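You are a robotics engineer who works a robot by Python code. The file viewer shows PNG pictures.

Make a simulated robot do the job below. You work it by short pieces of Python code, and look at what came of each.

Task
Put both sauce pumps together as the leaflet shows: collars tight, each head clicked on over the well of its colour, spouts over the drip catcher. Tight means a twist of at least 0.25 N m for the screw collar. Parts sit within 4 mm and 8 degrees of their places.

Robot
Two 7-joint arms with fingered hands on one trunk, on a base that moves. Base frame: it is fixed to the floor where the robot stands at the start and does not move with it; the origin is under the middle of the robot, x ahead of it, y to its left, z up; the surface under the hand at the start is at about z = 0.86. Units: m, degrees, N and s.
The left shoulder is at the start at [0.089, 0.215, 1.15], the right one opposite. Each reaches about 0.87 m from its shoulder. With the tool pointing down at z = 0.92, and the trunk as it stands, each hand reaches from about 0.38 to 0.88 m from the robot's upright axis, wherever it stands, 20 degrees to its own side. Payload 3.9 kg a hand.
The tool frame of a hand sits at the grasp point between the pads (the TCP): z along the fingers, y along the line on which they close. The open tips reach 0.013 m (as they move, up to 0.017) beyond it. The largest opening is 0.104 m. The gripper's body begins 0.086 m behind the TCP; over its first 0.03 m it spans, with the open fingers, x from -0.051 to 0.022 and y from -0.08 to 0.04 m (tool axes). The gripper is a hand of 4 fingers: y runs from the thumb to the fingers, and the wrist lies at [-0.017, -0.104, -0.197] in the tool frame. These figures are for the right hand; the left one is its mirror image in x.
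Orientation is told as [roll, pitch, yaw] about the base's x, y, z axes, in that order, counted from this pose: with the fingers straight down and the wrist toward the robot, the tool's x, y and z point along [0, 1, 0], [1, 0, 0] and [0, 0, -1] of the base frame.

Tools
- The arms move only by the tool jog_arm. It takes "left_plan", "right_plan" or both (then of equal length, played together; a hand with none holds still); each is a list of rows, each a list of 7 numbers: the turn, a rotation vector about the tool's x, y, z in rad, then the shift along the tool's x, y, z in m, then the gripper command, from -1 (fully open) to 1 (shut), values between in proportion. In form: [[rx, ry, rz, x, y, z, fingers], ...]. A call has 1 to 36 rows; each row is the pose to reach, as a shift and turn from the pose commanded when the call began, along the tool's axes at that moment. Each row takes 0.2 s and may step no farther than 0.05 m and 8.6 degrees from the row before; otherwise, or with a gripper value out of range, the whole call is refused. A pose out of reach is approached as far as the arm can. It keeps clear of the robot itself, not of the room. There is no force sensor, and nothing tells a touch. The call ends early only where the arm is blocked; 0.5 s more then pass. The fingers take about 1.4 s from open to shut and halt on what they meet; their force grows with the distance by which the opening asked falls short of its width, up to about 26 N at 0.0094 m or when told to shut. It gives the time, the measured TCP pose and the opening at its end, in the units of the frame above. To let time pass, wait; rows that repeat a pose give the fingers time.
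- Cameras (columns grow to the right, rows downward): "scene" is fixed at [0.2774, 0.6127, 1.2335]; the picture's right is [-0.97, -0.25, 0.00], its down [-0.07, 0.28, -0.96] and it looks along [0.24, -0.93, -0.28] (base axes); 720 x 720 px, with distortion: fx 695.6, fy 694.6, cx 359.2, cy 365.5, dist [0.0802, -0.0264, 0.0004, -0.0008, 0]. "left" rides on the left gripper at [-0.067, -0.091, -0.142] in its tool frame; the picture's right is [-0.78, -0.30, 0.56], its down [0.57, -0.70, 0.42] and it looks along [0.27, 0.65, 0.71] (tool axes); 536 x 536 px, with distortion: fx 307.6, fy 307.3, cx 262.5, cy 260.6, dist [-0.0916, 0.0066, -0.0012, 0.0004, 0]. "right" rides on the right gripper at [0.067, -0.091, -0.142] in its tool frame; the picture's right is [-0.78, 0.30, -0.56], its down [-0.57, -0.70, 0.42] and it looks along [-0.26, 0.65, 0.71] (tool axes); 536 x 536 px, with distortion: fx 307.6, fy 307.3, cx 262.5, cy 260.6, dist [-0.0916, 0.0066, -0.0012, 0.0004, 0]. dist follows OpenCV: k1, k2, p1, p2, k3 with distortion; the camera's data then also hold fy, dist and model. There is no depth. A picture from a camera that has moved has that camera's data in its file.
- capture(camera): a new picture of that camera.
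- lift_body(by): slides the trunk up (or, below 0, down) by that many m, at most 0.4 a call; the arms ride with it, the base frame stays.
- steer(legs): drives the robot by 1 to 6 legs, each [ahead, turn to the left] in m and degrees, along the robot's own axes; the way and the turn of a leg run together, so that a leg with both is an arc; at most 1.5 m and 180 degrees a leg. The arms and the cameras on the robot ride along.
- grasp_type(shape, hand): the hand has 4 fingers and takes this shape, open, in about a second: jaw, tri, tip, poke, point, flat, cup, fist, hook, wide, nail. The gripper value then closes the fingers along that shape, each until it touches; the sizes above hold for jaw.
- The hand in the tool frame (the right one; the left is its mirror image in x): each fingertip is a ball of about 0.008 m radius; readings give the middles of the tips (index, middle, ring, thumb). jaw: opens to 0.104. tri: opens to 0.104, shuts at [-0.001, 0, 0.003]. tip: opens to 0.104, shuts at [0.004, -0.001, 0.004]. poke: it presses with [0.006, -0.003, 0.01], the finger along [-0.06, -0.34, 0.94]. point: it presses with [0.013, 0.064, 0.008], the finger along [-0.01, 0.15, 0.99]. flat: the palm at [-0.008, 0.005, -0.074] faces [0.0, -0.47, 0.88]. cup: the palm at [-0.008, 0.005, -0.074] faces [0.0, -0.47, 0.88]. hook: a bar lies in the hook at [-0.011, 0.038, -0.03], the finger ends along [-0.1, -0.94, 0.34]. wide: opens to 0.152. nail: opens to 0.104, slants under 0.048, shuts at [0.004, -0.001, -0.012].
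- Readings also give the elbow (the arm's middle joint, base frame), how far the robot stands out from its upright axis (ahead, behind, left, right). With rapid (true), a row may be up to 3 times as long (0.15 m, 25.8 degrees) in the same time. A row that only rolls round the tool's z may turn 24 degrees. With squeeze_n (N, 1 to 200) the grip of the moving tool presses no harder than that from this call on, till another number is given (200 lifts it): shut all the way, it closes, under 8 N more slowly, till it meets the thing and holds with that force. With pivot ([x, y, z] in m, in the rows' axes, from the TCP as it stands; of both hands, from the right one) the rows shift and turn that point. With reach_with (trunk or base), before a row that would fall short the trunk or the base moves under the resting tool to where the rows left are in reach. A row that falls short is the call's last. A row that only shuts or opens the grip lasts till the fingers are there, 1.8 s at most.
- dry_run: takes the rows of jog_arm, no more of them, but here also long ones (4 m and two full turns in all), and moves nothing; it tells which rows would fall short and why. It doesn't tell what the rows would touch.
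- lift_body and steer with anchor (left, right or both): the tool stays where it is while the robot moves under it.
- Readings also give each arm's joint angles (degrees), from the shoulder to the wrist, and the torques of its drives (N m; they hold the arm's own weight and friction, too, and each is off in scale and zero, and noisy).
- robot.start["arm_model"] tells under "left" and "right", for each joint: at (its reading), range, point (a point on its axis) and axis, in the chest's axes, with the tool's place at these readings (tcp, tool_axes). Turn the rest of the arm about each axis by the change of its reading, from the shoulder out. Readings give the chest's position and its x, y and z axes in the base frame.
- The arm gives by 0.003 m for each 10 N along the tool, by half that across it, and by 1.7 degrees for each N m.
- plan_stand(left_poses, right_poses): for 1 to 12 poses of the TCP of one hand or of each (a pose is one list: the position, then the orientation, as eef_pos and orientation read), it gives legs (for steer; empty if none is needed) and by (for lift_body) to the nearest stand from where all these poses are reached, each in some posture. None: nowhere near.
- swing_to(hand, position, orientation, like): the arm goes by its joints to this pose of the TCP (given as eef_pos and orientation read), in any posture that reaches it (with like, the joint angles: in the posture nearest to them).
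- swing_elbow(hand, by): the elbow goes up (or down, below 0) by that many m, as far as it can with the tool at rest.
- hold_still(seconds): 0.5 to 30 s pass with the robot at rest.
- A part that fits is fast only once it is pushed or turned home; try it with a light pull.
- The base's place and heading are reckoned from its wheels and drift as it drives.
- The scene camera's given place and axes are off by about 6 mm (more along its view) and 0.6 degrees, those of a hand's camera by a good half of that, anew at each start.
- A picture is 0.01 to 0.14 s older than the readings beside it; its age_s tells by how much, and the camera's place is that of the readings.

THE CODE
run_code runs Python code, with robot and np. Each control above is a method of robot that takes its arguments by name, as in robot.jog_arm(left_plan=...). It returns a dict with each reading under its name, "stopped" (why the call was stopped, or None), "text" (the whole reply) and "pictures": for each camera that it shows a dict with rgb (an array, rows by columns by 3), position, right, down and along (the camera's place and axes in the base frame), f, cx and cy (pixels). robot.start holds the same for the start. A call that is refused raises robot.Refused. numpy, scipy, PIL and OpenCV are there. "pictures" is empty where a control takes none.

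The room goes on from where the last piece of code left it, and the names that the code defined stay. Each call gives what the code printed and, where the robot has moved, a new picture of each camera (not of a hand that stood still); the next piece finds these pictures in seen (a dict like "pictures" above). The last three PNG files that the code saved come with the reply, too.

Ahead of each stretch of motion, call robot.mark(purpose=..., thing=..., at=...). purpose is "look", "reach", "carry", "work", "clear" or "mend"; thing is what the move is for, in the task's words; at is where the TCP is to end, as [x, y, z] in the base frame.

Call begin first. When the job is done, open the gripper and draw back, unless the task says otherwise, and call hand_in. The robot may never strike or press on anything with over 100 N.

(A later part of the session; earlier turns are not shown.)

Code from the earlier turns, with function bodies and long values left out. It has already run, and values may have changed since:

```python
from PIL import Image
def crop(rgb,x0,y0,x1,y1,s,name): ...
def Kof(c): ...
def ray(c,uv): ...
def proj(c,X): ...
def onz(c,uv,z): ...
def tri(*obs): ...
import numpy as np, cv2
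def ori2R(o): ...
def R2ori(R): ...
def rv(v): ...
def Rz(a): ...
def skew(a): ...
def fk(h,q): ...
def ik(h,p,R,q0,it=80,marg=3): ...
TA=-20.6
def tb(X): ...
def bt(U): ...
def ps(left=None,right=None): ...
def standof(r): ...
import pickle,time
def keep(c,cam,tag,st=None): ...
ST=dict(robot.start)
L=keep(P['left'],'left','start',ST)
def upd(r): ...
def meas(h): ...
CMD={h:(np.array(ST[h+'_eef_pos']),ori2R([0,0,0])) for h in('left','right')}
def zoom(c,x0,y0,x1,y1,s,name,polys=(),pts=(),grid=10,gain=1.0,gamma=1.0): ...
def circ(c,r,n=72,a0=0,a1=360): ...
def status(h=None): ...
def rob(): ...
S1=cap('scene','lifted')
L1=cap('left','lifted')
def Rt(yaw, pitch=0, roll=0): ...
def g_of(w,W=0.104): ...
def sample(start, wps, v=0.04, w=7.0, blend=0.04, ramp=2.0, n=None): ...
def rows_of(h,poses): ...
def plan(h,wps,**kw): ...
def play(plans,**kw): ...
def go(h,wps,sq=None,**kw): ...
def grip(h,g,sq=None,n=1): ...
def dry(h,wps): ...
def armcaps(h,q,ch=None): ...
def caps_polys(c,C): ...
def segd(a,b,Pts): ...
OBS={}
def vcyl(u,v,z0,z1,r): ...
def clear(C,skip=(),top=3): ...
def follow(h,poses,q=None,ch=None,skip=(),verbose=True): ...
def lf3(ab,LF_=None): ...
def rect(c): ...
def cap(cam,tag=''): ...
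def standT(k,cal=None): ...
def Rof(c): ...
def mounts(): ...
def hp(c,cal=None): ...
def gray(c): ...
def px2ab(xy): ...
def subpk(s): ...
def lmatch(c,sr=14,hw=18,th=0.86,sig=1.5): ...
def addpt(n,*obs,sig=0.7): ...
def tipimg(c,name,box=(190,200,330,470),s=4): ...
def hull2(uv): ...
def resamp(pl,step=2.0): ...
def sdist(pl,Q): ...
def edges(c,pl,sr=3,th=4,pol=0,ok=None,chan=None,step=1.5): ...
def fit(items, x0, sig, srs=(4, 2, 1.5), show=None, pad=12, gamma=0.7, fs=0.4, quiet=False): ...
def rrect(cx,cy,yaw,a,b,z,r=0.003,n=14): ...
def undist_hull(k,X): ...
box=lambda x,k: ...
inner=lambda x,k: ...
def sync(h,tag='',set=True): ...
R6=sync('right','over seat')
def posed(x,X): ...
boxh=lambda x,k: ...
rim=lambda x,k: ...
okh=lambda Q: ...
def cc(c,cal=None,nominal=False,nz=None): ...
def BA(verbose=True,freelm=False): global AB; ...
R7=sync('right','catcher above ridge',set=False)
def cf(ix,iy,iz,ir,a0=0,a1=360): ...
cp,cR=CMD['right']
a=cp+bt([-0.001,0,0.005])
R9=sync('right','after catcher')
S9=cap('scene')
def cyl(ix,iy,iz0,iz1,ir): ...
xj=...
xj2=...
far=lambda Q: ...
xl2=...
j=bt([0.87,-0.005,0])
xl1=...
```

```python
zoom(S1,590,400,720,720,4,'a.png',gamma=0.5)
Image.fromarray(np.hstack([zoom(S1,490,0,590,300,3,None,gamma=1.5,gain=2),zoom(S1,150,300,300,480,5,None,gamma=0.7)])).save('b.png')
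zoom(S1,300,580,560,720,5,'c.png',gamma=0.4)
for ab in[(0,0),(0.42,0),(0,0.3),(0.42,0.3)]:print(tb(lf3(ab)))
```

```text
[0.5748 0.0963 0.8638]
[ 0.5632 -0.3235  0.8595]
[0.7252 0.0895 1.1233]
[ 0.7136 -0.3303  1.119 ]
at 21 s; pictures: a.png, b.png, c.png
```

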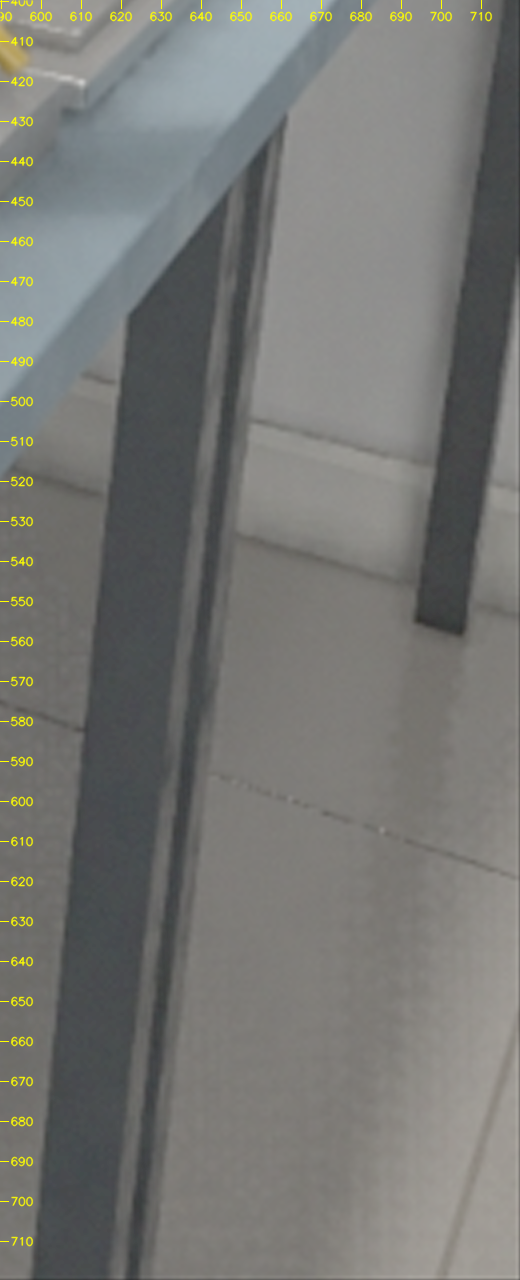

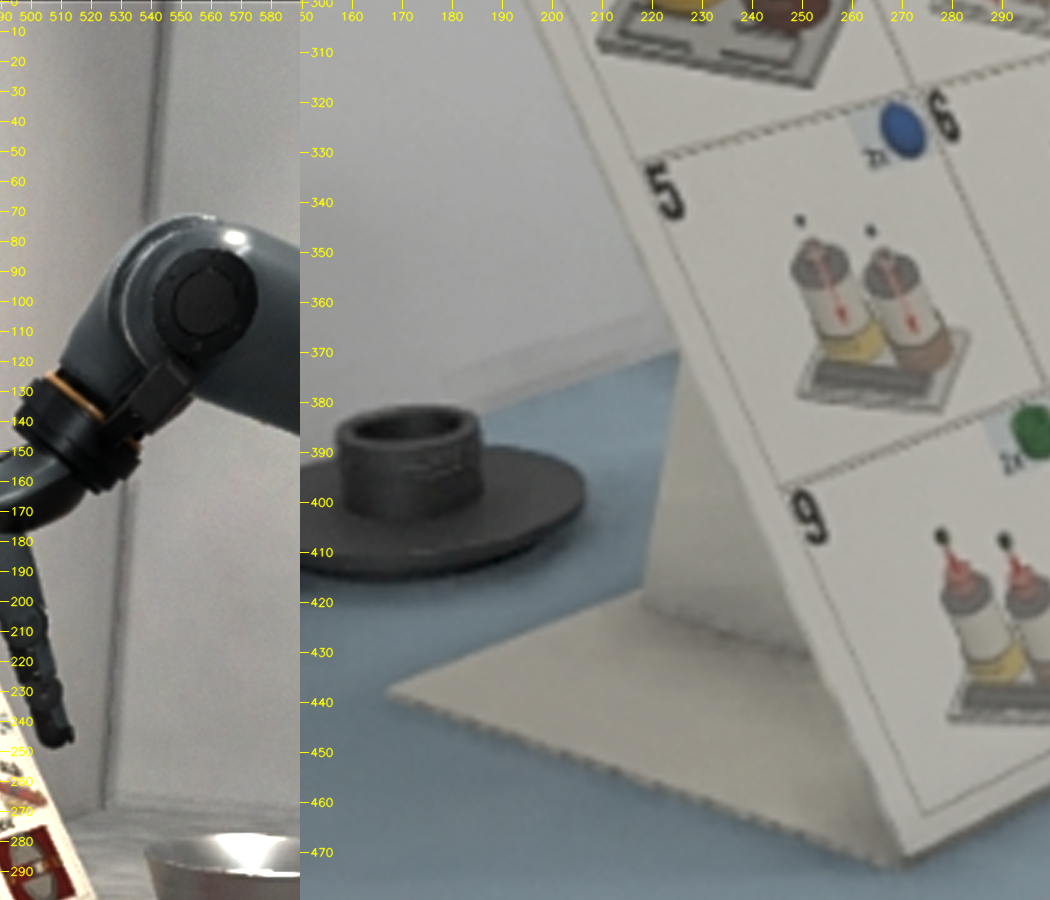

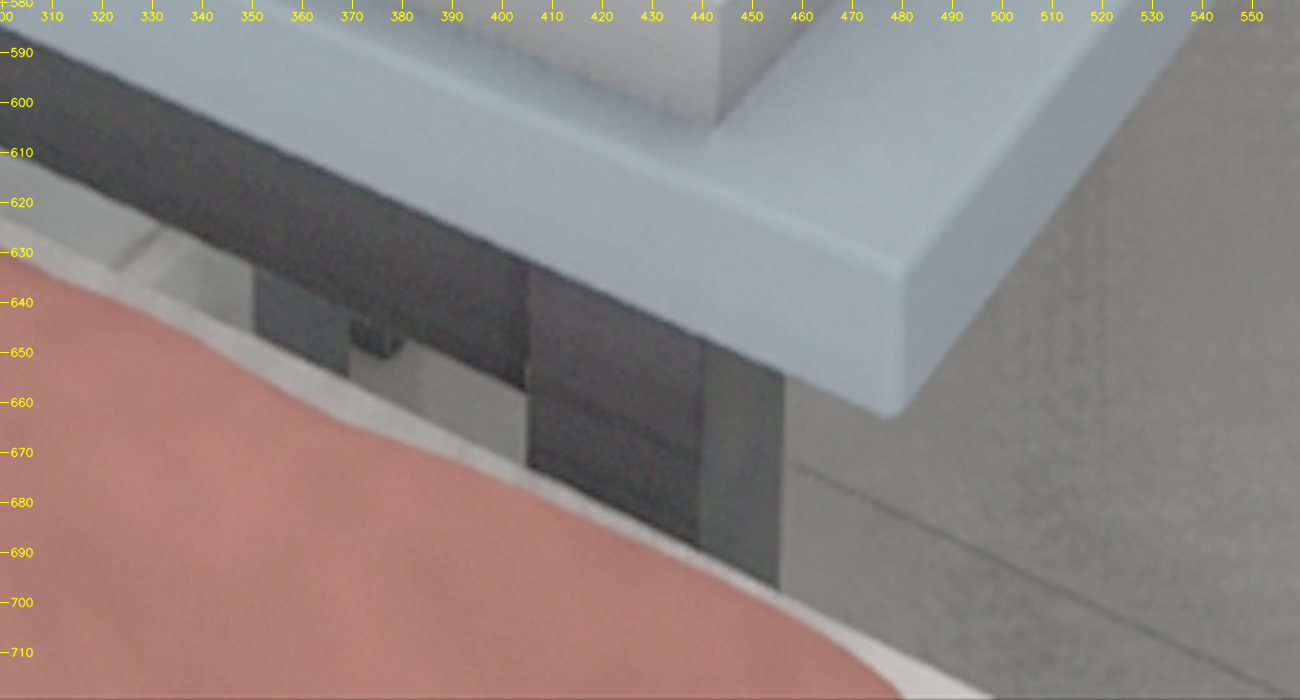

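```python
k=cc(S1);o=tb(k['position']);print(o)
a=[tb(onz(k,uv,0)) for uv in[(650,533.5),(693,545.5),(719,553),(600,518)]];print(a)
vw=np.mean([x[1] for x in a])-0.015
for uv in[(542,30),(529,210),(524.5,263)]:
    d=tb(ray(k,uv));print(o+d*(vw-o[1])/d[1])
print('corner table',tb(onz(k,(524.5,266),0.86)))
for uv in[(8,444),(222,371),(480,633),(688,382),(167,438),(218,418),(250,431)]:print(uv,tb(onz(k,uv,0.861)))
for uv in[(441,680),(406,660),(456,680)]:
    d=tb(ray(k,uv));print(uv,o+d*(0.19-o[1])/d[1],o+d*(0.155-o[1])/d[1])
d=tb(ray(k,(636,560)));print(o+d*(-0.53-o[1])/d[1])
print('right table leg',tb(onz(k,(706,558),0)))
zoom(R9,330,60,450,220,7,'a.png',gamma=1.3,gain=1.7)
```

```text
[0.0479 0.6671 1.2324]
[array([ 0.4495, -1.6181,  0.    ]), array([ 0.3201, -1.6208,  0.    ]), array([ 0.2457, -1.6208,  0.    ]), array([ 0.615 , -1.6259,  0.    ])]
[ 0.9548 -1.6364  1.5884]
[ 0.9521 -1.6364  1.0468]
[ 0.9544 -1.6364  0.8688]
corner table [ 0.95   -1.6271  0.86  ]
(8, 444) [0.9261 0.2191 0.861 ]
(222, 371) [ 0.9293 -0.1708  0.861 ]
(480, 633) [0.2425 0.2178 0.861 ]
(688, 382) [ 0.2369 -0.5687  0.861 ]
(167, 438) [0.7683 0.0902 0.861 ]
(218, 418) [ 0.7658 -0.0018  0.861 ]
(250, 431) [0.6921 0.0089 0.861 ]
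(441, 680) [0.2902 0.19   0.7728] [0.3079 0.155  0.7391]
(406, 660) [0.3271 0.19   0.7765] [0.3476 0.155  0.743 ]
(456, 680) [0.2753 0.19   0.7802] [0.292  0.155  0.7471]
[ 0.2758 -0.53    0.5274]
right table leg [ 0.2734 -1.5655  0.    ]
at 21 s; pictures: a.png
```

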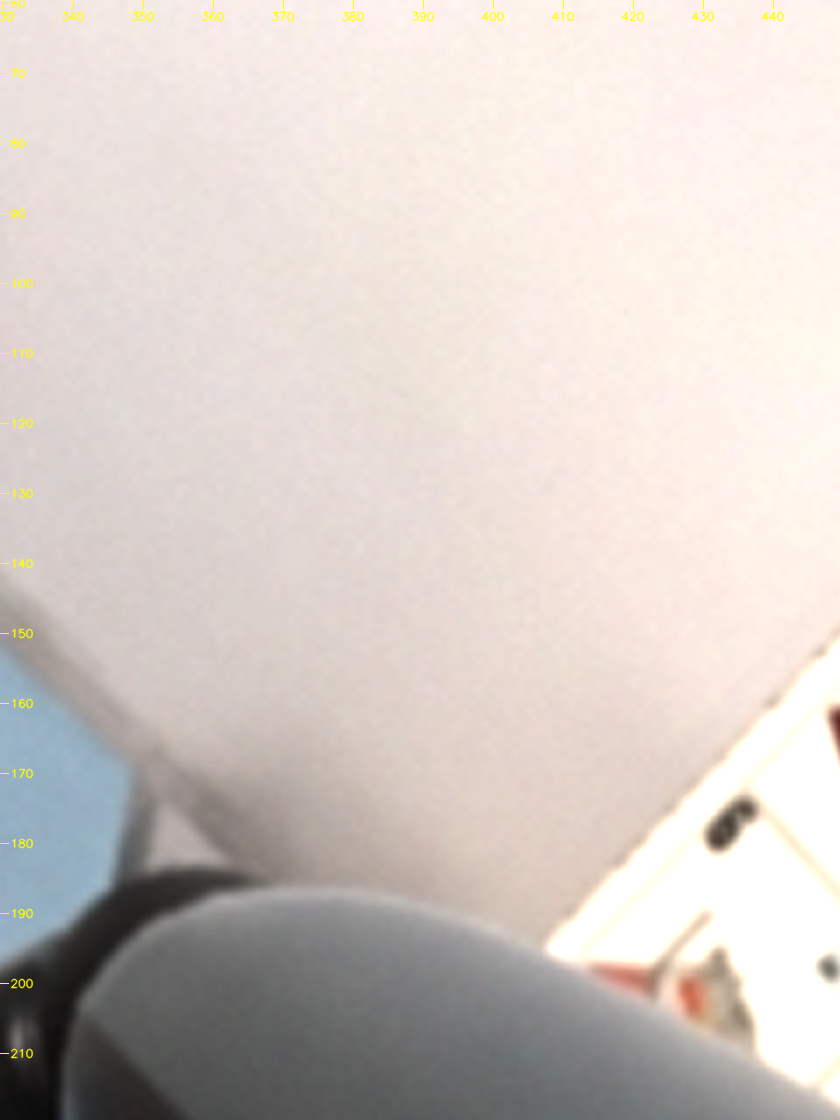

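```python
WALL=0.947
OBS['leaflet']=np.array([lf3((a,b)) for a in np.linspace(0,0.42,29) for b in np.linspace(0,0.3,21)])
OBS['strut']=np.array([bt([0.766-0.6*(z-0.86)*0.4,v,z]) for v in np.linspace(-0.24,0,13) for z in np.linspace(0.86,1.05,8)])
def clear(C,skip=(),top=3):
    res=[]
    for n,a,b,r in C:
        for k,Pts in OBS.items():
            if k in skip:continue
            res.append((round(float(segd(a,b,Pts).min()-r),3),n,k))
        m=max(tb(a)[0],tb(b)[0]);res.append((round(float(WALL-m-r),3),n,'wall'))
    return sorted(res)[:top]
def fingcaps(h,p,R,w,ring=True):
    sg=1 if h=='right' else -1;T=lambda x,y,z:p+R@np.array([sg*x,y,z]);y=w/2+0.008;C=[]
    for x in (0.012,-0.011)+((-0.035,) if ring else ()):
        C+=[('fing',T(x,0.03,-0.08),T(x,0.035+0.45*y,-0.04),0.011),('fing',T(x,0.035+0.45*y,-0.04),T(x,y,0.003),0.01)]
    C.append(('thumbtip',T(0,-0.035-0.3*y,-0.04),T(0,-y,0.003),0.011));return C
def chest(u,v,hd,z):
    p=bt([u,v,z]);return p,Rz(hd+TA)
rng=np.random.default_rng(0)
def solve(h,p,R,ch,w,ring=True,n=6,skip=(),seeds=None):
    cp,cR=ch;out=[];fc=fingcaps(h,p,R,w,ring)
    sg=1
    base=[np.array([60,40,-40,60,-60,60,-60.]) if h=='left' else np.array([30,50,40,70,60,-60,20.])]
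    for i in range(n):
        q0=seeds[i] if seeds is not None and i<len(seeds) else np.array([rng.uniform(0,110),rng.uniform(10,90),rng.uniform(-80,80),rng.uniform(30,100),rng.uniform(-120,120),rng.uniform(-90,90),rng.uniform(-120,120)])
        q,e=ik(h,cR.T@(p-cp),cR.T@R,q0,it=50,marg=6)
        if e<1e-3:
            C=armcaps(h,q,ch);out.append((clear(C+fc,skip,top=2),q))
    return sorted(out,key=lambda a:-a[0][0][0])
t0=time.time()
for st in[(0.137,-0.062,-40),(0.18,-0.08,-40)]:
  for z in(1.25,1.34):
    for yaw,roll in[(-60,0),(-75,0),(-90,0),(-60,-15),(-75,-15),(-75,15)]:
        s=solve('left',bt([0.863,-0.002,0.886]),Rt(yaw,0,roll),chest(*st,z),0.06,ring=False,n=8)
        print(st,z,yaw,roll,len(s),(s[0][0],np.round(s[0][1])) if s else None)
print(time.time()-t0)
```

```text
(0.137, -0.062, -40) 1.25 -60 0 5 ([(0.023, 'cam', 'leaflet'), (0.029, 'palm', 'wall')], array([  65.,   96., -116.,   85.,    4.,   20.,   85.]))
(0.137, -0.062, -40) 1.25 -75 0 8 ([(0.032, 'palm', 'wall'), (0.038, 'fore', 'wall')], array([  5.,  57.,   5.,  62., -89.,  67., 111.]))
(0.137, -0.062, -40) 1.25 -90 0 6 ([(0.02, 'cross', 'wall'), (0.025, 'wrist', 'wall')], array([  62.,   87., -113.,   66.,   -1.,   49.,   69.]))
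(0.137, -0.062, -40) 1.25 -60 -15 8 ([(0.011, 'palm', 'wall'), (0.027, 'wrist', 'wall')], array([ 19.,  82., -50.,  61., -32.,  49., 114.]))
(0.137, -0.062, -40) 1.25 -75 -15 7 ([(0.0, 'cross', 'wall'), (0.001, 'fore', 'wall')], array([ 19.,  53.,   8.,  42., -94.,  84., 109.]))
(0.137, -0.062, -40) 1.25 -75 15 7 ([(0.019, 'cam', 'leaflet'), (0.031, 'fore', 'leaflet')], array([ 35.,  97., -80.,  88., -11.,  16.,  76.]))
(0.137, -0.062, -40) 1.34 -60 0 8 ([(0.023, 'cam', 'leaflet'), (0.029, 'palm', 'wall')], array([  7.,  67., -28.,  60., -63.,  37., 115.]))
(0.137, -0.062, -40) 1.34 -75 0 8 ([(0.032, 'palm', 'wall'), (0.041, 'cam', 'leaflet')], array([ 20.,  73., -56.,  55., -33.,  41.,  89.]))
(0.137, -0.062, -40) 1.34 -90 0 8 ([(0.02, 'cross', 'wall'), (0.025, 'wrist', 'wall')], array([ 23.,  64., -45.,  41., -46.,  59.,  79.]))
(0.137, -0.062, -40) 1.34 -60 -15 8 ([(0.011, 'palm', 'wall'), (0.027, 'wrist', 'wall')], array([  44.,   76., -104.,   55.,   13.,   42.,   86.]))
(0.137, -0.062, -40) 1.34 -75 -15 7 ([(-0.0, 'cross', 'wall'), (0.003, 'fore', 'wall')], array([ 28.,  62., -35.,  47., 119., -64., -65.]))
(0.137, -0.062, -40) 1.34 -75 15 8 ([(0.019, 'cam', 'leaflet'), (0.024, 'fore', 'leaflet')], array([ 21.,  83., -69.,  76., -11.,  15.,  67.]))
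(0.18, -0.08, -40) 1.25 -60 0 5 ([(-0.013, 'fore', 'leaflet'), (0.023, 'cam', 'leaflet')], array([ 21., 103., -56., 104., 117., -18., -29.]))
(0.18, -0.08, -40) 1.25 -75 0 6 ([(0.026, 'fore', 'leaflet'), (0.032, 'palm', 'wall')], array([ 43., 101., -76.,  95., 143., -30., -64.]))
(0.18, -0.08, -40) 1.25 -90 0 5 ([(0.002, 'fore', 'leaflet'), (0.019, 'cross', 'wall')], array([ -4.,  65.,   5.,  89.,  96., -69., -60.]))
(0.18, -0.08, -40) 1.25 -60 -15 7 ([(0.011, 'palm', 'wall'), (0.027, 'wrist', 'wall')], array([ -6.,  69.,  -6.,  68., -65.,  58., 126.]))
(0.18, -0.08, -40) 1.25 -75 -15 5 ([(-0.001, 'cross', 'wall'), (0.004, 'wrist', 'wall')], array([ 23.,  88., -62.,  66., -22.,  55.,  97.]))
(0.18, -0.08, -40) 1.25 -75 15 7 ([(-0.038, 'fore', 'leaflet'), (0.0, 'cross', 'leaflet')], array([-23.,  80.,   0., 108.,  80., -32., -32.]))
(0.18, -0.08, -40) 1.34 -60 0 8 ([(0.023, 'cam', 'leaflet'), (0.029, 'palm', 'wall')], array([  3.,  81., -45.,  75., -36.,  23., 105.]))
(0.18, -0.08, -40) 1.34 -75 0 8 ([(0.032, 'palm', 'wall'), (0.041, 'cam', 'leaflet')], array([  5.,  77., -42.,  67., -39.,  38.,  92.]))
(0.18, -0.08, -40) 1.34 -90 0 8 ([(0.021, 'cross', 'wall'), (0.022, 'fore', 'wall')], array([  4.,  48.,   7.,  54., -92.,  72.,  88.]))
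(0.18, -0.08, -40) 1.34 -60 -15 8 ([(0.011, 'palm', 'wall'), (0.027, 'wrist', 'wall')], array([ 20.,  81., -68.,  65., -10.,  38.,  95.]))
(0.18, -0.08, -40) 1.34 -75 -15 8 ([(-0.001, 'cross', 'wall'), (0.004, 'wrist', 'wall')], array([ 12.,  68., -25.,  66., 117., -59., -59.]))
(0.18, -0.08, -40) 1.34 -75 15 8 ([(0.019, 'cam', 'leaflet'), (0.041, 'cross', 'leaflet')], array([  77.,   85., -131.,   81., -143.,  -16., -138.]))
3.9668846130371094
at 21 s; pictures: none, as the robot has not moved
```

```python
print(ST['stands out'])
def pin(x,y,hd):
    out={}
    for h in('left','right'):
        out[h+'_poses']=[]
        for q in([90,15,0,12,0,0,0],[0,90,0,12,0,0,0],[-45,60,0,12,0,0,0],[50,50,0,12,0,0,0],[140,20,0,12,0,0,0]):
            p,R,_,_=fk(h,q);Q=Rz(hd)
            out[h+'_poses'].append([float(a) for a in np.r_[Q@p+[x,y,1.34],R2ori(Q@R)]])
    r=robot.plan_stand(**out)
    if r['legs'] is None:return None
    X=np.zeros(2);hh=0
    for a,t in r['legs']:hh+=t;X+=a*np.array([np.cos(np.radians(hh)),np.sin(np.radians(hh))])
    return np.round(X,3),round(hh,1),r['by']
for s in[(0,0,-15),(0,0,-30),(0,0,-45),(0,0,-60),(0.075,-0.075,-30),(0.075,-0.075,-45),(0.075,-0.075,-60),(0.075,0,-15),(0.075,0,-45),(0.15,-0.15,-45),(0.15,-0.075,-45),(0.15,-0.075,-60)]:
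    t0=time.time();print(s,np.round(tb([s[0],s[1],0])[:2],3),pin(*s),round(time.time()-t0,1))
```

```text
[0.567, 0.251, 0.348, 0.585]
(0, 0, -15) [0. 0.] None 0.8
(0, 0, -30) [0. 0.] None 1.2
(0, 0, -45) [0. 0.] None 0.4
(0, 0, -60) [0. 0.] None 0.4
(0.075, -0.075, -30) [ 0.097 -0.044] None 0.4
(0.075, -0.075, -45) [ 0.097 -0.044] None 0.7
(0.075, -0.075, -60) [ 0.097 -0.044] None 0.5
(0.075, 0, -15) [0.07  0.026] None 0.5
(0.075, 0, -45) [0.07  0.026] None 0.4
(0.15, -0.15, -45) [ 0.193 -0.088] None 0.4
(0.15, -0.075, -45) [ 0.167 -0.017] None 0.4
(0.15, -0.075, -60) [ 0.167 -0.017] None 0.4
at 21 s; pictures: scene
```

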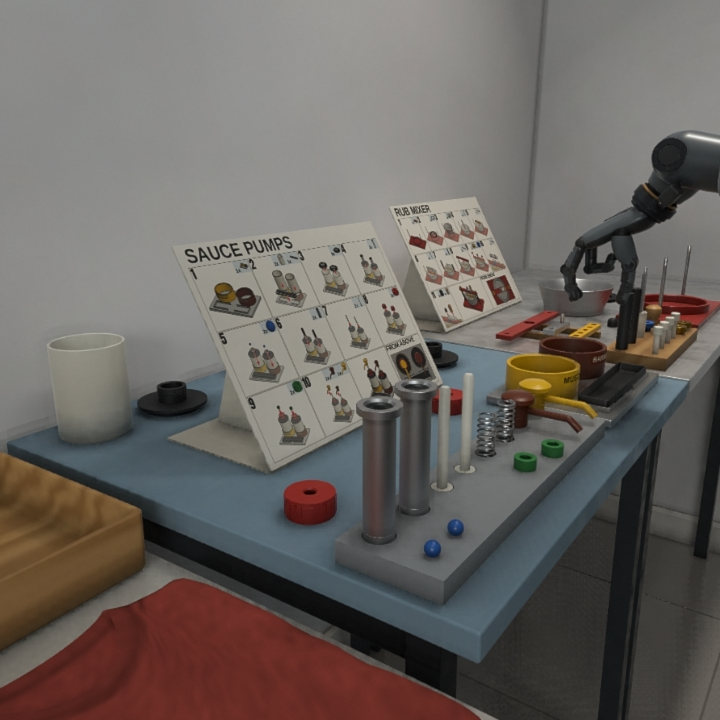

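```python
def pin(x,y,hd,el=45,QS=([75,15],[0,80],[-30,60],[45,50])):
    out={}
    for h in('left','right'):
        out[h+'_poses']=[]
        for q in QS:
            p,R,_,_=fk(h,list(q)+[0,el,0,-20,0]);Q=Rz(hd)
            out[h+'_poses'].append([float(a) for a in np.r_[Q@p+[x,y,1.34],R2ori(Q@R)]])
    r=robot.plan_stand(**out)
    if r['legs'] is None:return None
    X=np.zeros(2);hh=0
    for a,t in r['legs']:hh+=t;X+=a*np.array([np.cos(np.radians(hh)),np.sin(np.radians(hh))])
    return np.round(X,3),round(hh,1),r['by']
for el in(30,45,60):
  for s in[(0,0,0),(-0.3,0,-45),(0,0,-45)]:print(el,s,pin(*s,el=el))
```

```text
30 (0, 0, 0) None
30 (-0.3, 0, -45) None
30 (0, 0, -45) None
45 (0, 0, 0) None
45 (-0.3, 0, -45) (array([-0.15, -0.15]), -30.0, -0.2)
45 (0, 0, -45) (array([ 0.15, -0.15]), -30.0, -0.2)
60 (0, 0, 0) None
60 (-0.3, 0, -45) (array([-0.15, -0.15]), -30.0, -0.1)
60 (0, 0, -45) (array([ 0.15, -0.15]), -30.0, -0.1)
at 21 s; pictures: scene
```

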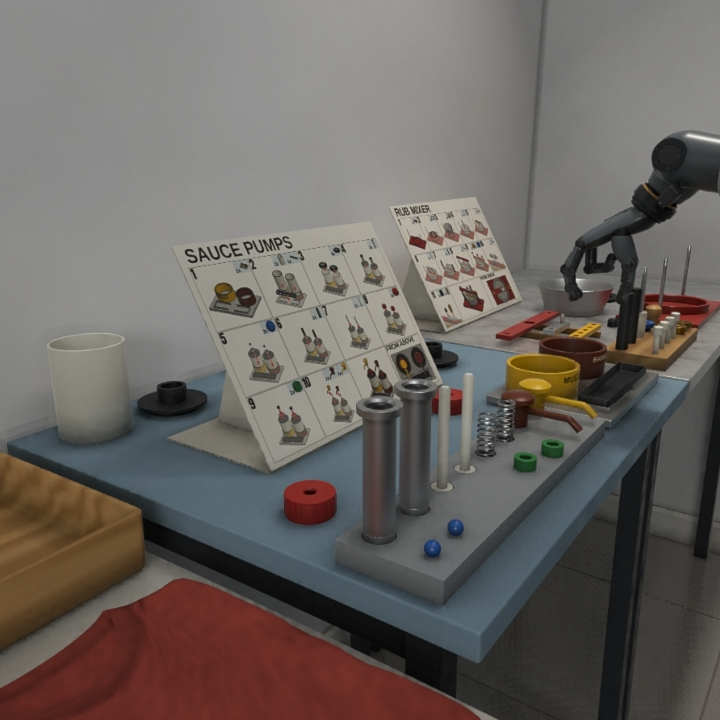

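```python
for c in (R6,R9,L1):
    k=cc(c);print(c['tag'],[np.round(onz(k,uv,0.15)[:2],2).tolist() for uv in[(0,400),(0,470),(0,535),(100,535),(200,535),(268,535),(535,535)]])
# floor area seen by scene
k=cc(S1);print([np.round(onz(k,(719,y),z)[:2],2).tolist() for y,z in[(719,0.0),(719,0.3),(719,0.5),(719,0.7)]])
for lift in (0,):
  for p in ([0.9,0,0.92],[1.0,0,0.92],[1.0,0.2,0.92],[0.95,0.3,0.92],[0.8,-0.6,0.92],[0.5,-0.85,0.92],[0.2,-0.95,0.92],[0.8,0.6,0.92]):
    for h in('left','right'):
        r=robot.plan_stand(**{h+'_poses':[p+[0,0,float(np.degrees(np.arctan2(p[1],p[0])))]]});print(p,h,standof(r))
```

```text
over seat [[0.14, -0.31], [-0.01, -0.35], [-0.14, -0.38], [-0.14, -0.59], [-0.16, -0.85], [-0.18, -1.07], [-0.59, -3.17]]
after catcher [[0.18, -0.32], [0.02, -0.36], [-0.12, -0.39], [-0.12, -0.62], [-0.14, -0.9], [-0.17, -1.14], [-0.61, -3.41]]
lifted [[2.43, 4.43], [1.5, 4.07], [0.85, 3.9], [0.59, 2.17], [0.43, 1.28], [0.34, 0.88], [0.04, -0.08]]
[[-0.18, -0.86], [-0.07, -0.51], [0.01, -0.27], [0.08, -0.03]]
[0.9, 0, 0.92] left (array([ 0.193, -0.088]), 5.6, -0.2)
[0.9, 0, 0.92] right (array([0.123, 0.527]), 20.6, -0.2)
[1.0, 0, 0.92] left (array([ 0.193, -0.088]), -39.4, -0.2)
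[1.0, 0, 0.92] right (array([0.123, 0.527]), 50.6, -0.2)
[1.0, 0.2, 0.92] left (array([0.193, 0.553]), -9.4, -0.2)
[1.0, 0.2, 0.92] right (array([0.166, 0.624]), 20.6, -0.1)
[0.95, 0.3, 0.92] left (array([0.193, 0.553]), 5.6, -0.1)
[0.95, 0.3, 0.92] right (array([0.123, 0.527]), 20.6, -0.2)
[0.8, -0.6, 0.92] left (array([ 0.176, -0.255]), -39.4, -0.1)
[0.8, -0.6, 0.92] right (array([ 0.22 , -0.158]), 20.6, -0.2)
[0.5, -0.85, 0.92] left (array([ 0.176, -0.255]), -39.4, -0.2)
[0.5, -0.85, 0.92] right (array([ 0.149, -0.184]), 20.6, 0.0)
[0.2, -0.95, 0.92] left (array([ 0.027, -0.711]), 20.6, -0.2)
[0.2, -0.95, 0.92] right (array([ 0.053, -0.14 ]), 20.6, -0.1)
[0.8, 0.6, 0.92] left (array([-0.036,  0.307]), 5.6, -0.1)
[0.8, 0.6, 0.92] right (array([0.123, 0.527]), 20.6, -0.1)
at 21 s; pictures: scene
```

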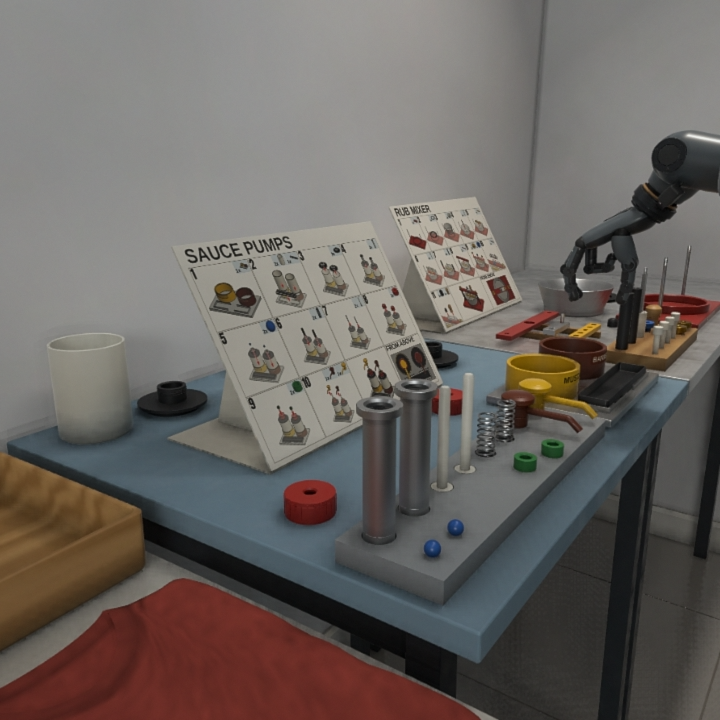

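```python
def sim(h,start,wps,q,ch,w=0.11,held=None,ring=True,skip=(),every=2,**kw):
    W=[];R=start[1]
    for a in wps:
        if len(a)>1 and a[1] is not None:R=a[1]
        W.append((np.array(a[0],float),R,0))
    pl=sample((start[0],start[1],0),W,**kw);return simpl(h,pl,q,ch,w,held,ring,skip,every)
def simpl(h,pl,q=None,ch=None,w=0.11,held=None,ring=True,skip=(),every=2):
    ch=ch or rob();cp,cR=ch;q=np.array(ST[h+'_joint angles']) if q is None else q;worst=(9,);emax=0
    for i,(p,R,_) in enumerate(pl):
        q,e=ik(h,cR.T@(p-cp),cR.T@R,q);C=armcaps(h,q,ch)+fingcaps(h,p,R,w,ring)
        if held:C.append(('held',p+[0,0,-held[0]],p+[0,0,-held[1]],held[2]))
        cl=clear(C,skip,top=2);worst=min(worst,cl[0]+(i,));emax=max(emax,e)
        if every and (i%every==0 or i==len(pl)-1):print('  ',np.round(tb(p),3),np.round(q),round(e,4),np.round(tb(C[1][1]),2),cl)
    print('worst',worst,'emax',round(emax,4),'q',np.round(q))
    return q,(pl[-1][0],pl[-1][1])
chA=chest(0.135,-0.08,-40,1.34)
q=np.array(ST['left_joint angles']);p,R,_,_=fk('left',q);st=(chA[0]+chA[1]@p,chA[1]@R);print(tb(st[0]))
J1=np.array([0.872,0.1256]);J2=np.array([0.851,-0.239]);LD1=np.array([0.863,-0.002]);LD2=np.array([0.6535,-0.436]);WY=np.array([0.4096,-0.352]);WB=np.array([0.41,-0.49])
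U=lambda uv,z:bt([uv[0],uv[1],z])
print('jar2');q,st=sim('left',st,[(U(J2+[-0.03,0],1.2),Rt(-70)),(U(J2,1.08),),(U(J2,0.975),)],q,chA,w=0.12)
q,st=sim('left',st,[(U(J2,1.27),),(U([0.68,-0.36],1.28),),(U(WB,1.1),Rt(-60)),(U(WB,0.99),)],q,chA,w=0.1,held=(0.02,0.08,0.05),skip=('wells',),every=3)
print('jar1');q,st=sim('left',st,[(U(WB,1.12),),(U([0.62,0.0],1.22),),(U(J1+[-0.02,0],1.18),Rt(-75)),(U(J1,1.08),),(U(J1,0.975),)],q,chA,w=0.12,every=3)
q,st=sim('left',st,[(U(J1,1.26),),(U([0.68,0.03],1.28),),(U(WY,1.1),Rt(-60)),(U(WY,0.99),)],q,chA,w=0.1,held=(0.02,0.08,0.05),skip=('wells',),every=3)
print('lid1');q,st=sim('left',st,[(U(WY,1.12),),(U([0.62,0.0],1.22),),(U(LD1+[-0.01,0],1.18),Rt(-75)),(U(LD1,1.08),),(U(LD1,0.886),)],q,chA,w=0.06,ring=False,every=3)
```

```text
73. -146.] 0.0 [0.62 0.09 1.43] [(0.18, 'fing', 'leaflet'), (0.185, 'fing', 'leaflet')]
   [ 0.704 -0.307  1.271] [  77.   83.  -60.   99.  -88.   64. -163.] 0.0001 [0.61 0.13 1.41] [(0.144, 'thumbtip', 'leaflet'), (0.145, 'fing', 'leaflet')]
   [ 0.762 -0.273  1.236] [  69.   86.  -57.   97.  -90.   59. -169.] 0.0319 [0.61 0.15 1.4 ] [(0.103, 'thumbtip', 'leaflet'), (0.114, 'fing', 'wall')]
   [ 0.815 -0.244  1.194] [  83.   90.  -84.   97.  -90.   44. -169.] 0.0701 [0.6  0.15 1.43] [(0.065, 'fing', 'wall'), (0.065, 'fing', 'wall')]
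   [ 0.839 -0.239  1.126] [  93.   85. -107.   93.  -90.   29. -169.] 0.0751 [0.6  0.13 1.44] [(0.041, 'fing', 'wall'), (0.041, 'fing', 'wall')]
   [ 0.851 -0.239  1.051] [  86.   81. -109.   88.  -94.   20. -169.] 0.0732 [0.62 0.11 1.41] [(0.03, 'fing', 'wall'), (0.03, 'fing', 'wall')]
   [ 0.851 -0.239  0.985] [  80.   74. -111.   82.  -95.   13. -169.] 0.0696 [0.63 0.09 1.38] [(-0.005, 'cam2', 'leaflet'), (-0.002, 'cam', 'leaflet')]
   [ 0.851 -0.239  0.975] [  79.   74. -111.   80.  -95.   12. -169.] 0.0693 [0.63 0.09 1.38] [(-0.005, 'cam', 'leaflet'), (-0.005, 'cam2', 'leaflet')]
worst (-0.005, 'cam', 'leaflet', 19) emax 0.0757 q [  79.   74. -111.   80.  -95.   12. -169.]
   [ 0.851 -0.239  0.985] [  80.   75. -111.   82.  -95.   13. -169.] 0.0696 [0.63 0.09 1.39] [(-0.005, 'cam2', 'leaflet'), (-0.002, 'cam', 'leaflet')]
   [ 0.851 -0.239  1.091] [  90.   83. -109.   90.  -92.   25. -169.] 0.0759 [0.61 0.12 1.43] [(0.031, 'fing', 'wall'), (0.032, 'fing', 'wall')]
   [ 0.851 -0.239  1.206] [  88.   89.  -89.   93.  -90.   43. -169.] 0.0886 [0.6  0.15 1.43] [(0.031, 'fing', 'wall'), (0.032, 'fing', 'wall')]
   [ 0.808 -0.269  1.272] [  77.   85.  -63.   93.  -90.   59. -169.] 0.0731 [0.61 0.14 1.42] [(0.068, 'held', 'leaflet'), (0.074, 'fing', 'wall')]
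   [ 0.714 -0.336  1.278] [  76.   75.  -55.   94.  -90.   66. -169.] 0.022 [0.62 0.1  1.4 ] [(0.029, 'held', 'leaflet'), (0.126, 'held', 'strut')]
   [ 0.623 -0.387  1.242] [  78.   67.  -58.  100.  -97.   66. -156.] 0.0 [0.63 0.05 1.39] [(0.065, 'held', 'leaflet'), (0.149, 'fing', 'leaflet')]
   [ 0.534 -0.43   1.182] [  80.   54.  -65.  105. -112.   68. -133.] 0.0 [ 0.63 -0.01  1.37] [(0.13, 'held', 'leaflet'), (0.184, 'fing', 'leaflet')]
   [ 0.444 -0.474  1.123] [  82.   36.  -71.  102. -124.   73. -115.] 0.0 [ 0.61 -0.1   1.35] [(0.182, 'elbow', 'leaflet'), (0.193, 'upper', 'leaflet')]
   [ 0.41  -0.49   1.029] [  77.   26.  -79.   96. -136.   70. -106.] 0.0 [ 0.58 -0.13  1.3 ] [(0.149, 'elbow', 'leaflet'), (0.164, 'fore', 'leaflet')]
   [ 0.41 -0.49  0.99] [  75.   24.  -81.   93. -140.   67. -105.] 0.0002 [ 0.58 -0.13  1.29] [(0.136, 'elbow', 'leaflet'), (0.151, 'fore', 'leaflet')]
worst (-0.005, 'cam2', 'leaflet', 0) emax 0.0918 q [  75.   24.  -81.   93. -140.   67. -105.]
jar1
   [ 0.41 -0.49  1.  ] [  75.   24.  -81.   94. -139.   68. -105.] 0.0001 [ 0.58 -0.13  1.29] [(0.06, 'thumbtip', 'wells'), (0.068, 'fing', 'wells')]
   [ 0.412 -0.484  1.104] [  83.   30.  -73.  100. -128.   75. -109.] 0.0 [ 0.59 -0.12  1.34] [(0.163, 'thumbtip', 'wells'), (0.166, 'fing', 'wells')]
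   [ 0.451 -0.393  1.14 ] [  80.   50.  -69.  120. -122.   76. -110.] 0.0 [ 0.63 -0.03  1.37] [(0.192, 'elbow', 'leaflet'), (0.199, 'fing', 'leaflet')]
   [ 0.497 -0.286  1.162] [  75.   79.  -63.  137. -112.   68. -119.] 0.0001 [0.62 0.11 1.4 ] [(0.141, 'fing', 'leaflet'), (0.16, 'fing', 'leaflet')]
   [ 0.543 -0.179  1.183] [  -8.   89.   20.  141.  -99.   67. -148.] 0.0 [0.53 0.26 1.34] [(0.115, 'fing', 'leaflet'), (0.132, 'fing', 'leaflet')]
   [ 0.589 -0.072  1.205] [ -45.   75.   58.  139.  -90.   70. -169.] 0.0256 [0.44 0.32 1.32] [(0.095, 'fing', 'leaflet'), (0.109, 'fing', 'leaflet')]
   [0.654 0.018 1.214] [ -63.   77.   72.  133.  -92.   66. -169.] 0.0959 [0.41 0.33 1.37] [(0.079, 'fing', 'leaflet'), (0.083, 'fing', 'leaflet')]
   [0.757 0.074 1.196] [ -63.   83.   63.  121. -103.   56. -169.] 0.1627 [0.43 0.32 1.38] [(0.074, 'thumbtip', 'leaflet'), (0.076, 'fing', 'leaflet')]
   [0.849 0.122 1.165] [ -63.   91.   48.  107. -116.   34. -169.] 0.2081 [0.46 0.3  1.39] [(0.036, 'fing', 'wall'), (0.036, 'fing', 'wall')]
   [0.872 0.126 1.054] [ -63.  131.    6.   64. -161.  -54. -101.] 0.0163 [0.56 0.16 1.46] [(0.014, 'fing', 'wall'), (0.014, 'fing', 'wall')]
   [0.872 0.126 0.975] [ -63.  128.    7.   74. -161.  -40. -107.] 0.0567 [0.56 0.18 1.45] [(0.013, 'fing', 'wall'), (0.014, 'fing', 'wall')]
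worst (0.013, 'fing', 'wall', 28) emax 0.2081 q [ -63.  128.    7.   74. -161.  -40. -107.]
   [0.872 0.126 0.985] [ -63.  128.    6.   73. -161.  -42. -107.] 0.051 [0.56 0.18 1.45] [(0.014, 'fing', 'wall'), (0.015, 'fing', 'wall')]
   [0.872 0.126 1.094] [ -63.  133.    6.   58. -161.  -62.  -98.] 0.0006 [0.57 0.16 1.46] [(0.014, 'fing', 'wall'), (0.015, 'fing', 'wall')]
   [0.872 0.126 1.213] [ -37.  138.  -17.   59. -161.  -71.  -91.] 0.0001 [0.54 0.15 1.51] [(0.014, 'fing', 'wall'), (0.015, 'fing', 'wall')]
   [0.807 0.093 1.267] [ -10.  144.  -35.   77. -161.  -71.  -89.] 0.0208 [0.49 0.16 1.56] [(0.054, 'held', 'leaflet'), (0.077, 'fore', 'wall')]
   [0.702 0.04  1.277] [   9.  144.  -44.   95. -161.  -68.  -88.] 0.0836 [0.45 0.19 1.56] [(0.027, 'held', 'leaflet'), (0.103, 'held', 'strut')]
   [ 0.629 -0.043  1.246] [  20.  144.  -43.  121. -161.  -43.  -84.] 0.1037 [0.43 0.21 1.56] [(0.053, 'held', 'leaflet'), (0.098, 'held', 'strut')]
   [ 0.564 -0.133  1.203] [  16.  144.  -25.  141. -161.  -15.  -72.] 0.0826 [0.44 0.19 1.57] [(0.085, 'held', 'leaflet'), (0.118, 'fing', 'leaflet')]
   [ 0.5   -0.224  1.16 ] [ -12.  136.   20.  140.  -88.   28. -130.] 0.0001 [0.5  0.16 1.55] [(0.117, 'held', 'leaflet'), (0.127, 'held', 'heads')]
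   [ 0.436 -0.315  1.118] [ -63.  144.   72.  133. -111.   45. -103.] 0.0338 [0.57 0.08 1.49] [(0.083, 'held', 'heads'), (0.15, 'held', 'leaflet')]
   [ 0.41  -0.352  1.03 ] [ -63.  144.   63.  135. -124.   35.  -93.] 0.1112 [0.57 0.08 1.49] [(0.063, 'held', 'heads'), (0.093, 'thumbtip', 'heads')]
   [ 0.41  -0.352  0.99 ] [ -63.  144.   58.  136. -130.   32.  -89.] 0.1339 [0.57 0.08 1.49] [(0.062, 'held', 'heads'), (0.063, 'thumbtip', 'heads')]
worst (0.014, 'fing', 'wall', 0) emax 0.1339 q [ -63.  144.   58.  136. -130.   32.  -89.]
lid1
   [ 0.41  -0.352  1.   ] [ -63.  144.   59.  136. -129.   33.  -90.] 0.1282 [0.57 0.08 1.49] [(0.06, 'fing', 'wells'), (0.061, 'fing', 'wells')]
   [ 0.412 -0.348  1.102] [ -63.  144.   72.  133. -112.   42. -100.] 0.0722 [0.57 0.08 1.49] [(0.162, 'fing', 'wells'), (0.162, 'thumbtip', 'wells')]
   [ 0.46  -0.267  1.144] [ -62.  139.   74.  136. -108.   52. -106.] 0.0 [0.57 0.1  1.49] [(0.196, 'fing', 'leaflet'), (0.196, 'thumbtip', 'heads')]
   [ 0.518 -0.17   1.172] [ -63.  104.   69.  141.  -95.   51. -144.] 0.0085 [0.51 0.26 1.43] [(0.162, 'fing', 'leaflet'), (0.176, 'fing', 'leaflet')]
   [ 0.576 -0.073  1.199] [ -63.   78.   70.  141.  -87.   60. -169.] 0.0226 [0.42 0.33 1.37] [(0.127, 'fing', 'leaflet'), (0.144, 'fing', 'leaflet')]
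   [ 0.648 -0.002  1.215] [ -63.   78.   72.  133.  -90.   65. -169.] 0.0831 [0.42 0.33 1.37] [(0.091, 'fing', 'leaflet'), (0.101, 'fing', 'leaflet')]
   [ 0.762 -0.001  1.196] [ -63.   91.   62.  118.  -99.   51. -169.] 0.1298 [0.47 0.3  1.4 ] [(0.063, 'thumbtip', 'leaflet'), (0.073, 'fing', 'leaflet')]
   [ 0.853 -0.002  1.154] [ -63.  104.   47.  105. -106.   29. -169.] 0.1594 [0.51 0.26 1.42] [(0.044, 'thumb', 'leaflet'), (0.059, 'fing', 'wall')]
   [ 0.863 -0.002  1.041] [ -63.  141.   11.   72. -158.  -42.  -95.] 0.0123 [0.58 0.11 1.47] [(0.042, 'palm', 'wall'), (0.044, 'fore', 'wall')]
   [ 0.863 -0.002  0.925] [ -63.  144.    6.   84. -143.  -27. -110.] 0.0876 [0.58 0.1  1.47] [(0.001, 'cam2', 'leaflet'), (0.005, 'cam', 'leaflet')]
   [ 0.863 -0.002  0.886] [ -63.  144.    6.   86. -141.  -24. -114.] 0.1171 [0.58 0.1  1.47] [(-0.006, 'cam2', 'leaflet'), (0.011, 'cam', 'leaflet')]
worst (-0.006, 'cam2', 'leaflet', 29) emax 0.1594 q [ -63.  144.    6.   86. -141.  -24. -114.]
at 21 s; pictures: none, as the robot has not moved
```

```python
def seqA(ch,q0,every=0):
    st=(U(J2+[-0.06,0],1.22),Rt(-85));q,e=ik('left',ch[1].T@(st[0]-ch[0]),ch[1].T@st[1],q0);print('start',np.round(q),round(e,4))
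    q,st=sim('left',st,[(U(J2,1.12),Rt(-88)),(U(J2,0.975),)],q,ch,w=0.12,every=every)
    q,st=sim('left',st,[(U(J2,1.28),),(U([0.68,-0.36],1.29),Rt(-75)),(U(WB,1.1),Rt(-60)),(U(WB,0.99),)],q,ch,w=0.1,held=(0.02,0.08,0.05),skip=('wells',),every=every)
    q,st=sim('left',st,[(U(WB,1.12),),(U([0.68,-0.15],1.2),),(U(J1+[-0.03,0],1.18),Rt(-80)),(U(J1,1.08),Rt(-85)),(U(J1,0.975),)],q,ch,w=0.12,every=every)
    q,st=sim('left',st,[(U(J1,1.27),),(U([0.72,-0.1],1.29),Rt(-75)),(U([0.55,-0.3],1.16),Rt(-60)),(U(WY,1.1),Rt(-55)),(U(WY,0.99),)],q,ch,w=0.1,held=(0.02,0.08,0.05),skip=('wells',),every=every)
    q,st=sim('left',st,[(U(WY,1.12),),(U([0.68,-0.15],1.2),),(U(LD1+[-0.01,0],1.18),Rt(-78)),(U(LD1,1.08),),(U(LD1,0.886),)],q,ch,w=0.06,ring=False,every=every)
for stA in[(0.135,-0.08,-40,1.34),(0.135,-0.08,-30,1.34),(0.11,-0.08,-40,1.34),(0.135,-0.08,-40,1.40)]:
  for q0 in([30,60,-10,70,110,-70,-50],[45,70,-50,70,130,-70,-70],[20,50,20,70,90,-80,-30]):
    print(stA,q0);seqA(chest(*stA),q0)
```

```text
(0.135, -0.08, -40, 1.34) [30, 60, -10, 70, 110, -70, -50]
start [ 42.  74. -22. 101.  94. -74. -13.] 0.0
worst (0.033, 'cross', 'wall', 4) emax 0.0002 q [ 36.  55. -33.  74.  87. -58. -41.]
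worst (0.033, 'cross', 'wall', 0) emax 0.0002 q [ 57.  22. -82. 104.  21. -76.  81.]
worst (0.02, 'cross', 'wall', 27) emax 0.0032 q [ 10.  49.  32.  62.  70. -95. -79.]
worst (0.001, 'elbow', 'tube2', 30) emax 0.0078 q [  9.  20. -63. 126. -12. -88.  52.]
worst (-0.02, 'elbow', 'pist2', 5) emax 0.057 q [  62.   21.  113.   51.  -35.  -85. -112.]
(0.135, -0.08, -40, 1.34) [45, 70, -50, 70, 130, -70, -70]
start [ 64.  87. -53. 102. 109. -59. -16.] 0.0001
worst (0.033, 'cross', 'wall', 4) emax 0.0002 q [ 50.  65. -60.  74. 107. -46. -43.]
worst (0.033, 'cross', 'wall', 0) emax 0.0002 q [ 71.  25. -94. 106.  28. -70.  93.]
worst (0.02, 'cross', 'wall', 27) emax 0.0032 q [ 10.  49.  32.  62.  70. -95. -79.]
worst (0.001, 'elbow', 'tube2', 30) emax 0.0078 q [  9.  20. -63. 126. -12. -88.  52.]
worst (-0.02, 'elbow', 'pist2', 5) emax 0.057 q [  62.   21.  113.   51.  -35.  -85. -112.]
(0.135, -0.08, -40, 1.34) [20, 50, 20, 70, 90, -80, -30]
start [ 37.  56.  -5. 101.  78. -89. -15.] 0.0
worst (0.01, 'fore', 'leaflet', 8) emax 0.0002 q [ 31.  43. -15.  73.  72. -69. -43.]
worst (0.016, 'fore', 'leaflet', 0) emax 0.0002 q [ 46.  17. -74. 103.  13. -80.  70.]
worst (0.02, 'cross', 'wall', 27) emax 0.0032 q [ 10.  49.  32.  62.  70. -95. -79.]
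worst (0.001, 'elbow', 'tube2', 30) emax 0.0078 q [  9.  20. -63. 126. -12. -88.  52.]
worst (-0.02, 'elbow', 'pist2', 5) emax 0.057 q [  62.   21.  113.   51.  -35.  -85. -112.]
(0.135, -0.08, -30, 1.34) [30, 60, -10, 70, 110, -70, -50]
start [ 58.  58. -33.  93.  89. -76. -15.] 0.0
worst (0.033, 'cross', 'wall', 4) emax 0.0002 q [ 51.  40. -41.  60.  86. -60. -45.]
worst (0.033, 'cross', 'wall', 0) emax 0.0002 q [ 62.  10. -86.  96.  24. -72.  77.]
worst (0.021, 'cross', 'wall', 26) emax 0.0002 q [ 31.  72. -34.  56. 118. -70. -80.]
worst (0.02, 'cross', 'wall', 2) emax 0.0002 q [ 54.  31. -91. 125.  13. -81.  87.]
worst (-0.043, 'fore', 'leaflet', 26) emax 0.0002 q [ 25.  31.  10.  60.  59. -76. -68.]
(0.135, -0.08, -30, 1.34) [45, 70, -50, 70, 130, -70, -70]
start [ 74.  69. -59.  93. 104. -62. -17.] 0.0
worst (0.033, 'cross', 'wall', 5) emax 0.0002 q [ 60.  47. -63.  60. 104. -51. -47.]
worst (0.033, 'cross', 'wall', 0) emax 0.0002 q [ 78.  13. -97.  98.  33. -64.  91.]
worst (0.014, 'fore', 'wall', 29) emax 0.0002 q [ 57.  78. -84.  51. 152. -62. -92.]
worst (0.014, 'fore', 'wall', 0) emax 0.0002 q [  70.   32. -102.  126.   19.  -76.  100.]
worst (-0.043, 'fore', 'leaflet', 26) emax 0.0002 q [ 25.  31.  10.  60.  59. -76. -68.]
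(0.135, -0.08, -30, 1.34) [20, 50, 20, 70, 90, -80, -30]
start [ 51.  45. -18.  92.  75. -88. -17.] 0.0001
worst (0.02, 'fore', 'leaflet', 8) emax 0.0002 q [ 46.  32. -26.  59.  72. -67. -47.]
worst (0.026, 'fore', 'leaflet', 0) emax 0.0002 q [ 51.   6. -77.  94.  16. -76.  67.]
worst (0.02, 'cross', 'wall', 27) emax 0.0001 q [ 23.  54.   3.  57.  84. -85. -76.]
worst (0.019, 'cross', 'wall', 4) emax 0.0002 q [ 42.  28. -83. 123.   7. -85.  76.]
worst (-0.043, 'fore', 'leaflet', 26) emax 0.0002 q [ 25.  31.  10.  60.  59. -76. -68.]
(0.11, -0.08, -40, 1.34) [30, 60, -10, 70, 110, -70, -50]
start [ 46.  71. -24.  95.  93. -75. -17.] 0.0002
worst (0.033, 'cross', 'wall', 5) emax 0.0001 q [ 41.  51. -33.  64.  88. -60. -47.]
worst (0.033, 'cross', 'wall', 0) emax 0.0002 q [ 55.  24. -80. 104.  21. -74.  77.]
worst (0.021, 'cross', 'wall', 26) emax 0.0002 q [ 14.  61.  13.  50.  87. -86. -82.]
worst (0.02, 'cross', 'wall', 2) emax 0.0002 q [ 21.  31. -66. 127.  -2. -87.  63.]
worst (-0.021, 'elbow', 'pist2', 6) emax 0.0453 q [  58.   26.  108.   40.  -31.  -83. -107.]
(0.11, -0.08, -40, 1.34) [45, 70, -50, 70, 130, -70, -70]
start [ 65.  84. -54.  95. 109. -61. -20.] 0.0
worst (0.033, 'cross', 'wall', 5) emax 0.0002 q [ 52.  60. -59.  64. 109. -49. -49.]
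worst (0.033, 'cross', 'wall', 1) emax 0.0002 q [ 70.  27. -93. 105.  28. -68.  90.]
worst (0.021, 'cross', 'wall', 26) emax 0.0002 q [ 14.  61.  13.  50.  87. -86. -82.]
worst (0.02, 'cross', 'wall', 2) emax 0.0002 q [ 21.  31. -66. 127.  -2. -87.  63.]
worst (-0.021, 'elbow', 'pist2', 6) emax 0.0453 q [  58.   26.  108.   40.  -31.  -83. -107.]
(0.11, -0.08, -40, 1.34) [20, 50, 20, 70, 90, -80, -30]
start [ 40.  55.  -6.  94.  78. -90. -18.] 0.0001
worst (0.018, 'fore', 'leaflet', 8) emax 0.0002 q [ 37.  42. -16.  63.  73. -69. -48.]
worst (0.024, 'fore', 'leaflet', 0) emax 0.0002 q [ 44.  18. -70. 102.  14. -78.  66.]
worst (0.021, 'cross', 'wall', 26) emax 0.0002 q [ 15.  59.  17.  50.  83. -88. -82.]
worst (0.02, 'cross', 'wall', 2) emax 0.0002 q [ 21.  31. -66. 127.  -2. -87.  63.]
worst (-0.021, 'elbow', 'pist2', 6) emax 0.0453 q [  58.   26.  108.   40.  -31.  -83. -107.]
(0.135, -0.08, -40, 1.4) [30, 60, -10, 70, 110, -70, -50]
start [ 36.  72. -24. 102.  90. -68. -15.] 0.0
worst (0.033, 'cross', 'wall', 4) emax 0.0001 q [ 36.  49. -35.  64.  87. -54. -48.]
worst (0.033, 'cross', 'wall', 0) emax 0.0002 q [ 48.  18. -83.  96.  13. -71.  78.]
worst (0.02, 'fore', 'wall', 29) emax 0.0002 q [ 14.  48.  28.  51.  69. -88. -87.]
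worst (0.003, 'elbow', 'tube2', 30) emax 0.0002 q [ -3.  14. -58. 116. -21. -76.  44.]
worst (-0.037, 'fore', 'leaflet', 26) emax 0.0002 q [ 19.  29.  30.  53.  51. -76. -79.]
(0.135, -0.08, -40, 1.4) [45, 70, -50, 70, 130, -70, -70]
start [ 60.  86. -57. 103. 106. -52. -18.] 0.0001
worst (0.033, 'cross', 'wall', 5) emax 0.0001 q [ 48.  58. -61.  64. 108. -43. -50.]
worst (0.033, 'cross', 'wall', 1) emax 0.0002 q [ 62.  21. -95.  98.  20. -66.  91.]
worst (0.02, 'fore', 'wall', 29) emax 0.0002 q [ 14.  48.  28.  51.  69. -88. -87.]
worst (0.003, 'elbow', 'tube2', 30) emax 0.0002 q [ -3.  14. -58. 116. -21. -76.  44.]
worst (-0.037, 'fore', 'leaflet', 26) emax 0.0002 q [ 19.  29.  30.  53.  51. -76. -79.]
(0.135, -0.08, -40, 1.4) [20, 50, 20, 70, 90, -80, -30]
start [ 30.  52.  -6. 102.  74. -85. -18.] 0.0
worst (0.033, 'cross', 'wall', 5) emax 0.0002 q [ 32.  38. -17.  63.  71. -64. -50.]
worst (0.033, 'cross', 'wall', 1) emax 0.0002 q [ 37.  13. -73.  94.   5. -73.  67.]
worst (0.02, 'fore', 'wall', 29) emax 0.0002 q [ 14.  48.  28.  51.  69. -88. -87.]
worst (0.003, 'elbow', 'tube2', 30) emax 0.0002 q [ -3.  14. -58. 116. -21. -76.  44.]
worst (-0.037, 'fore', 'leaflet', 26) emax 0.0002 q [ 19.  29.  30.  53.  51. -76. -79.]
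at 21 s; pictures: none, as the robot has not moved
```

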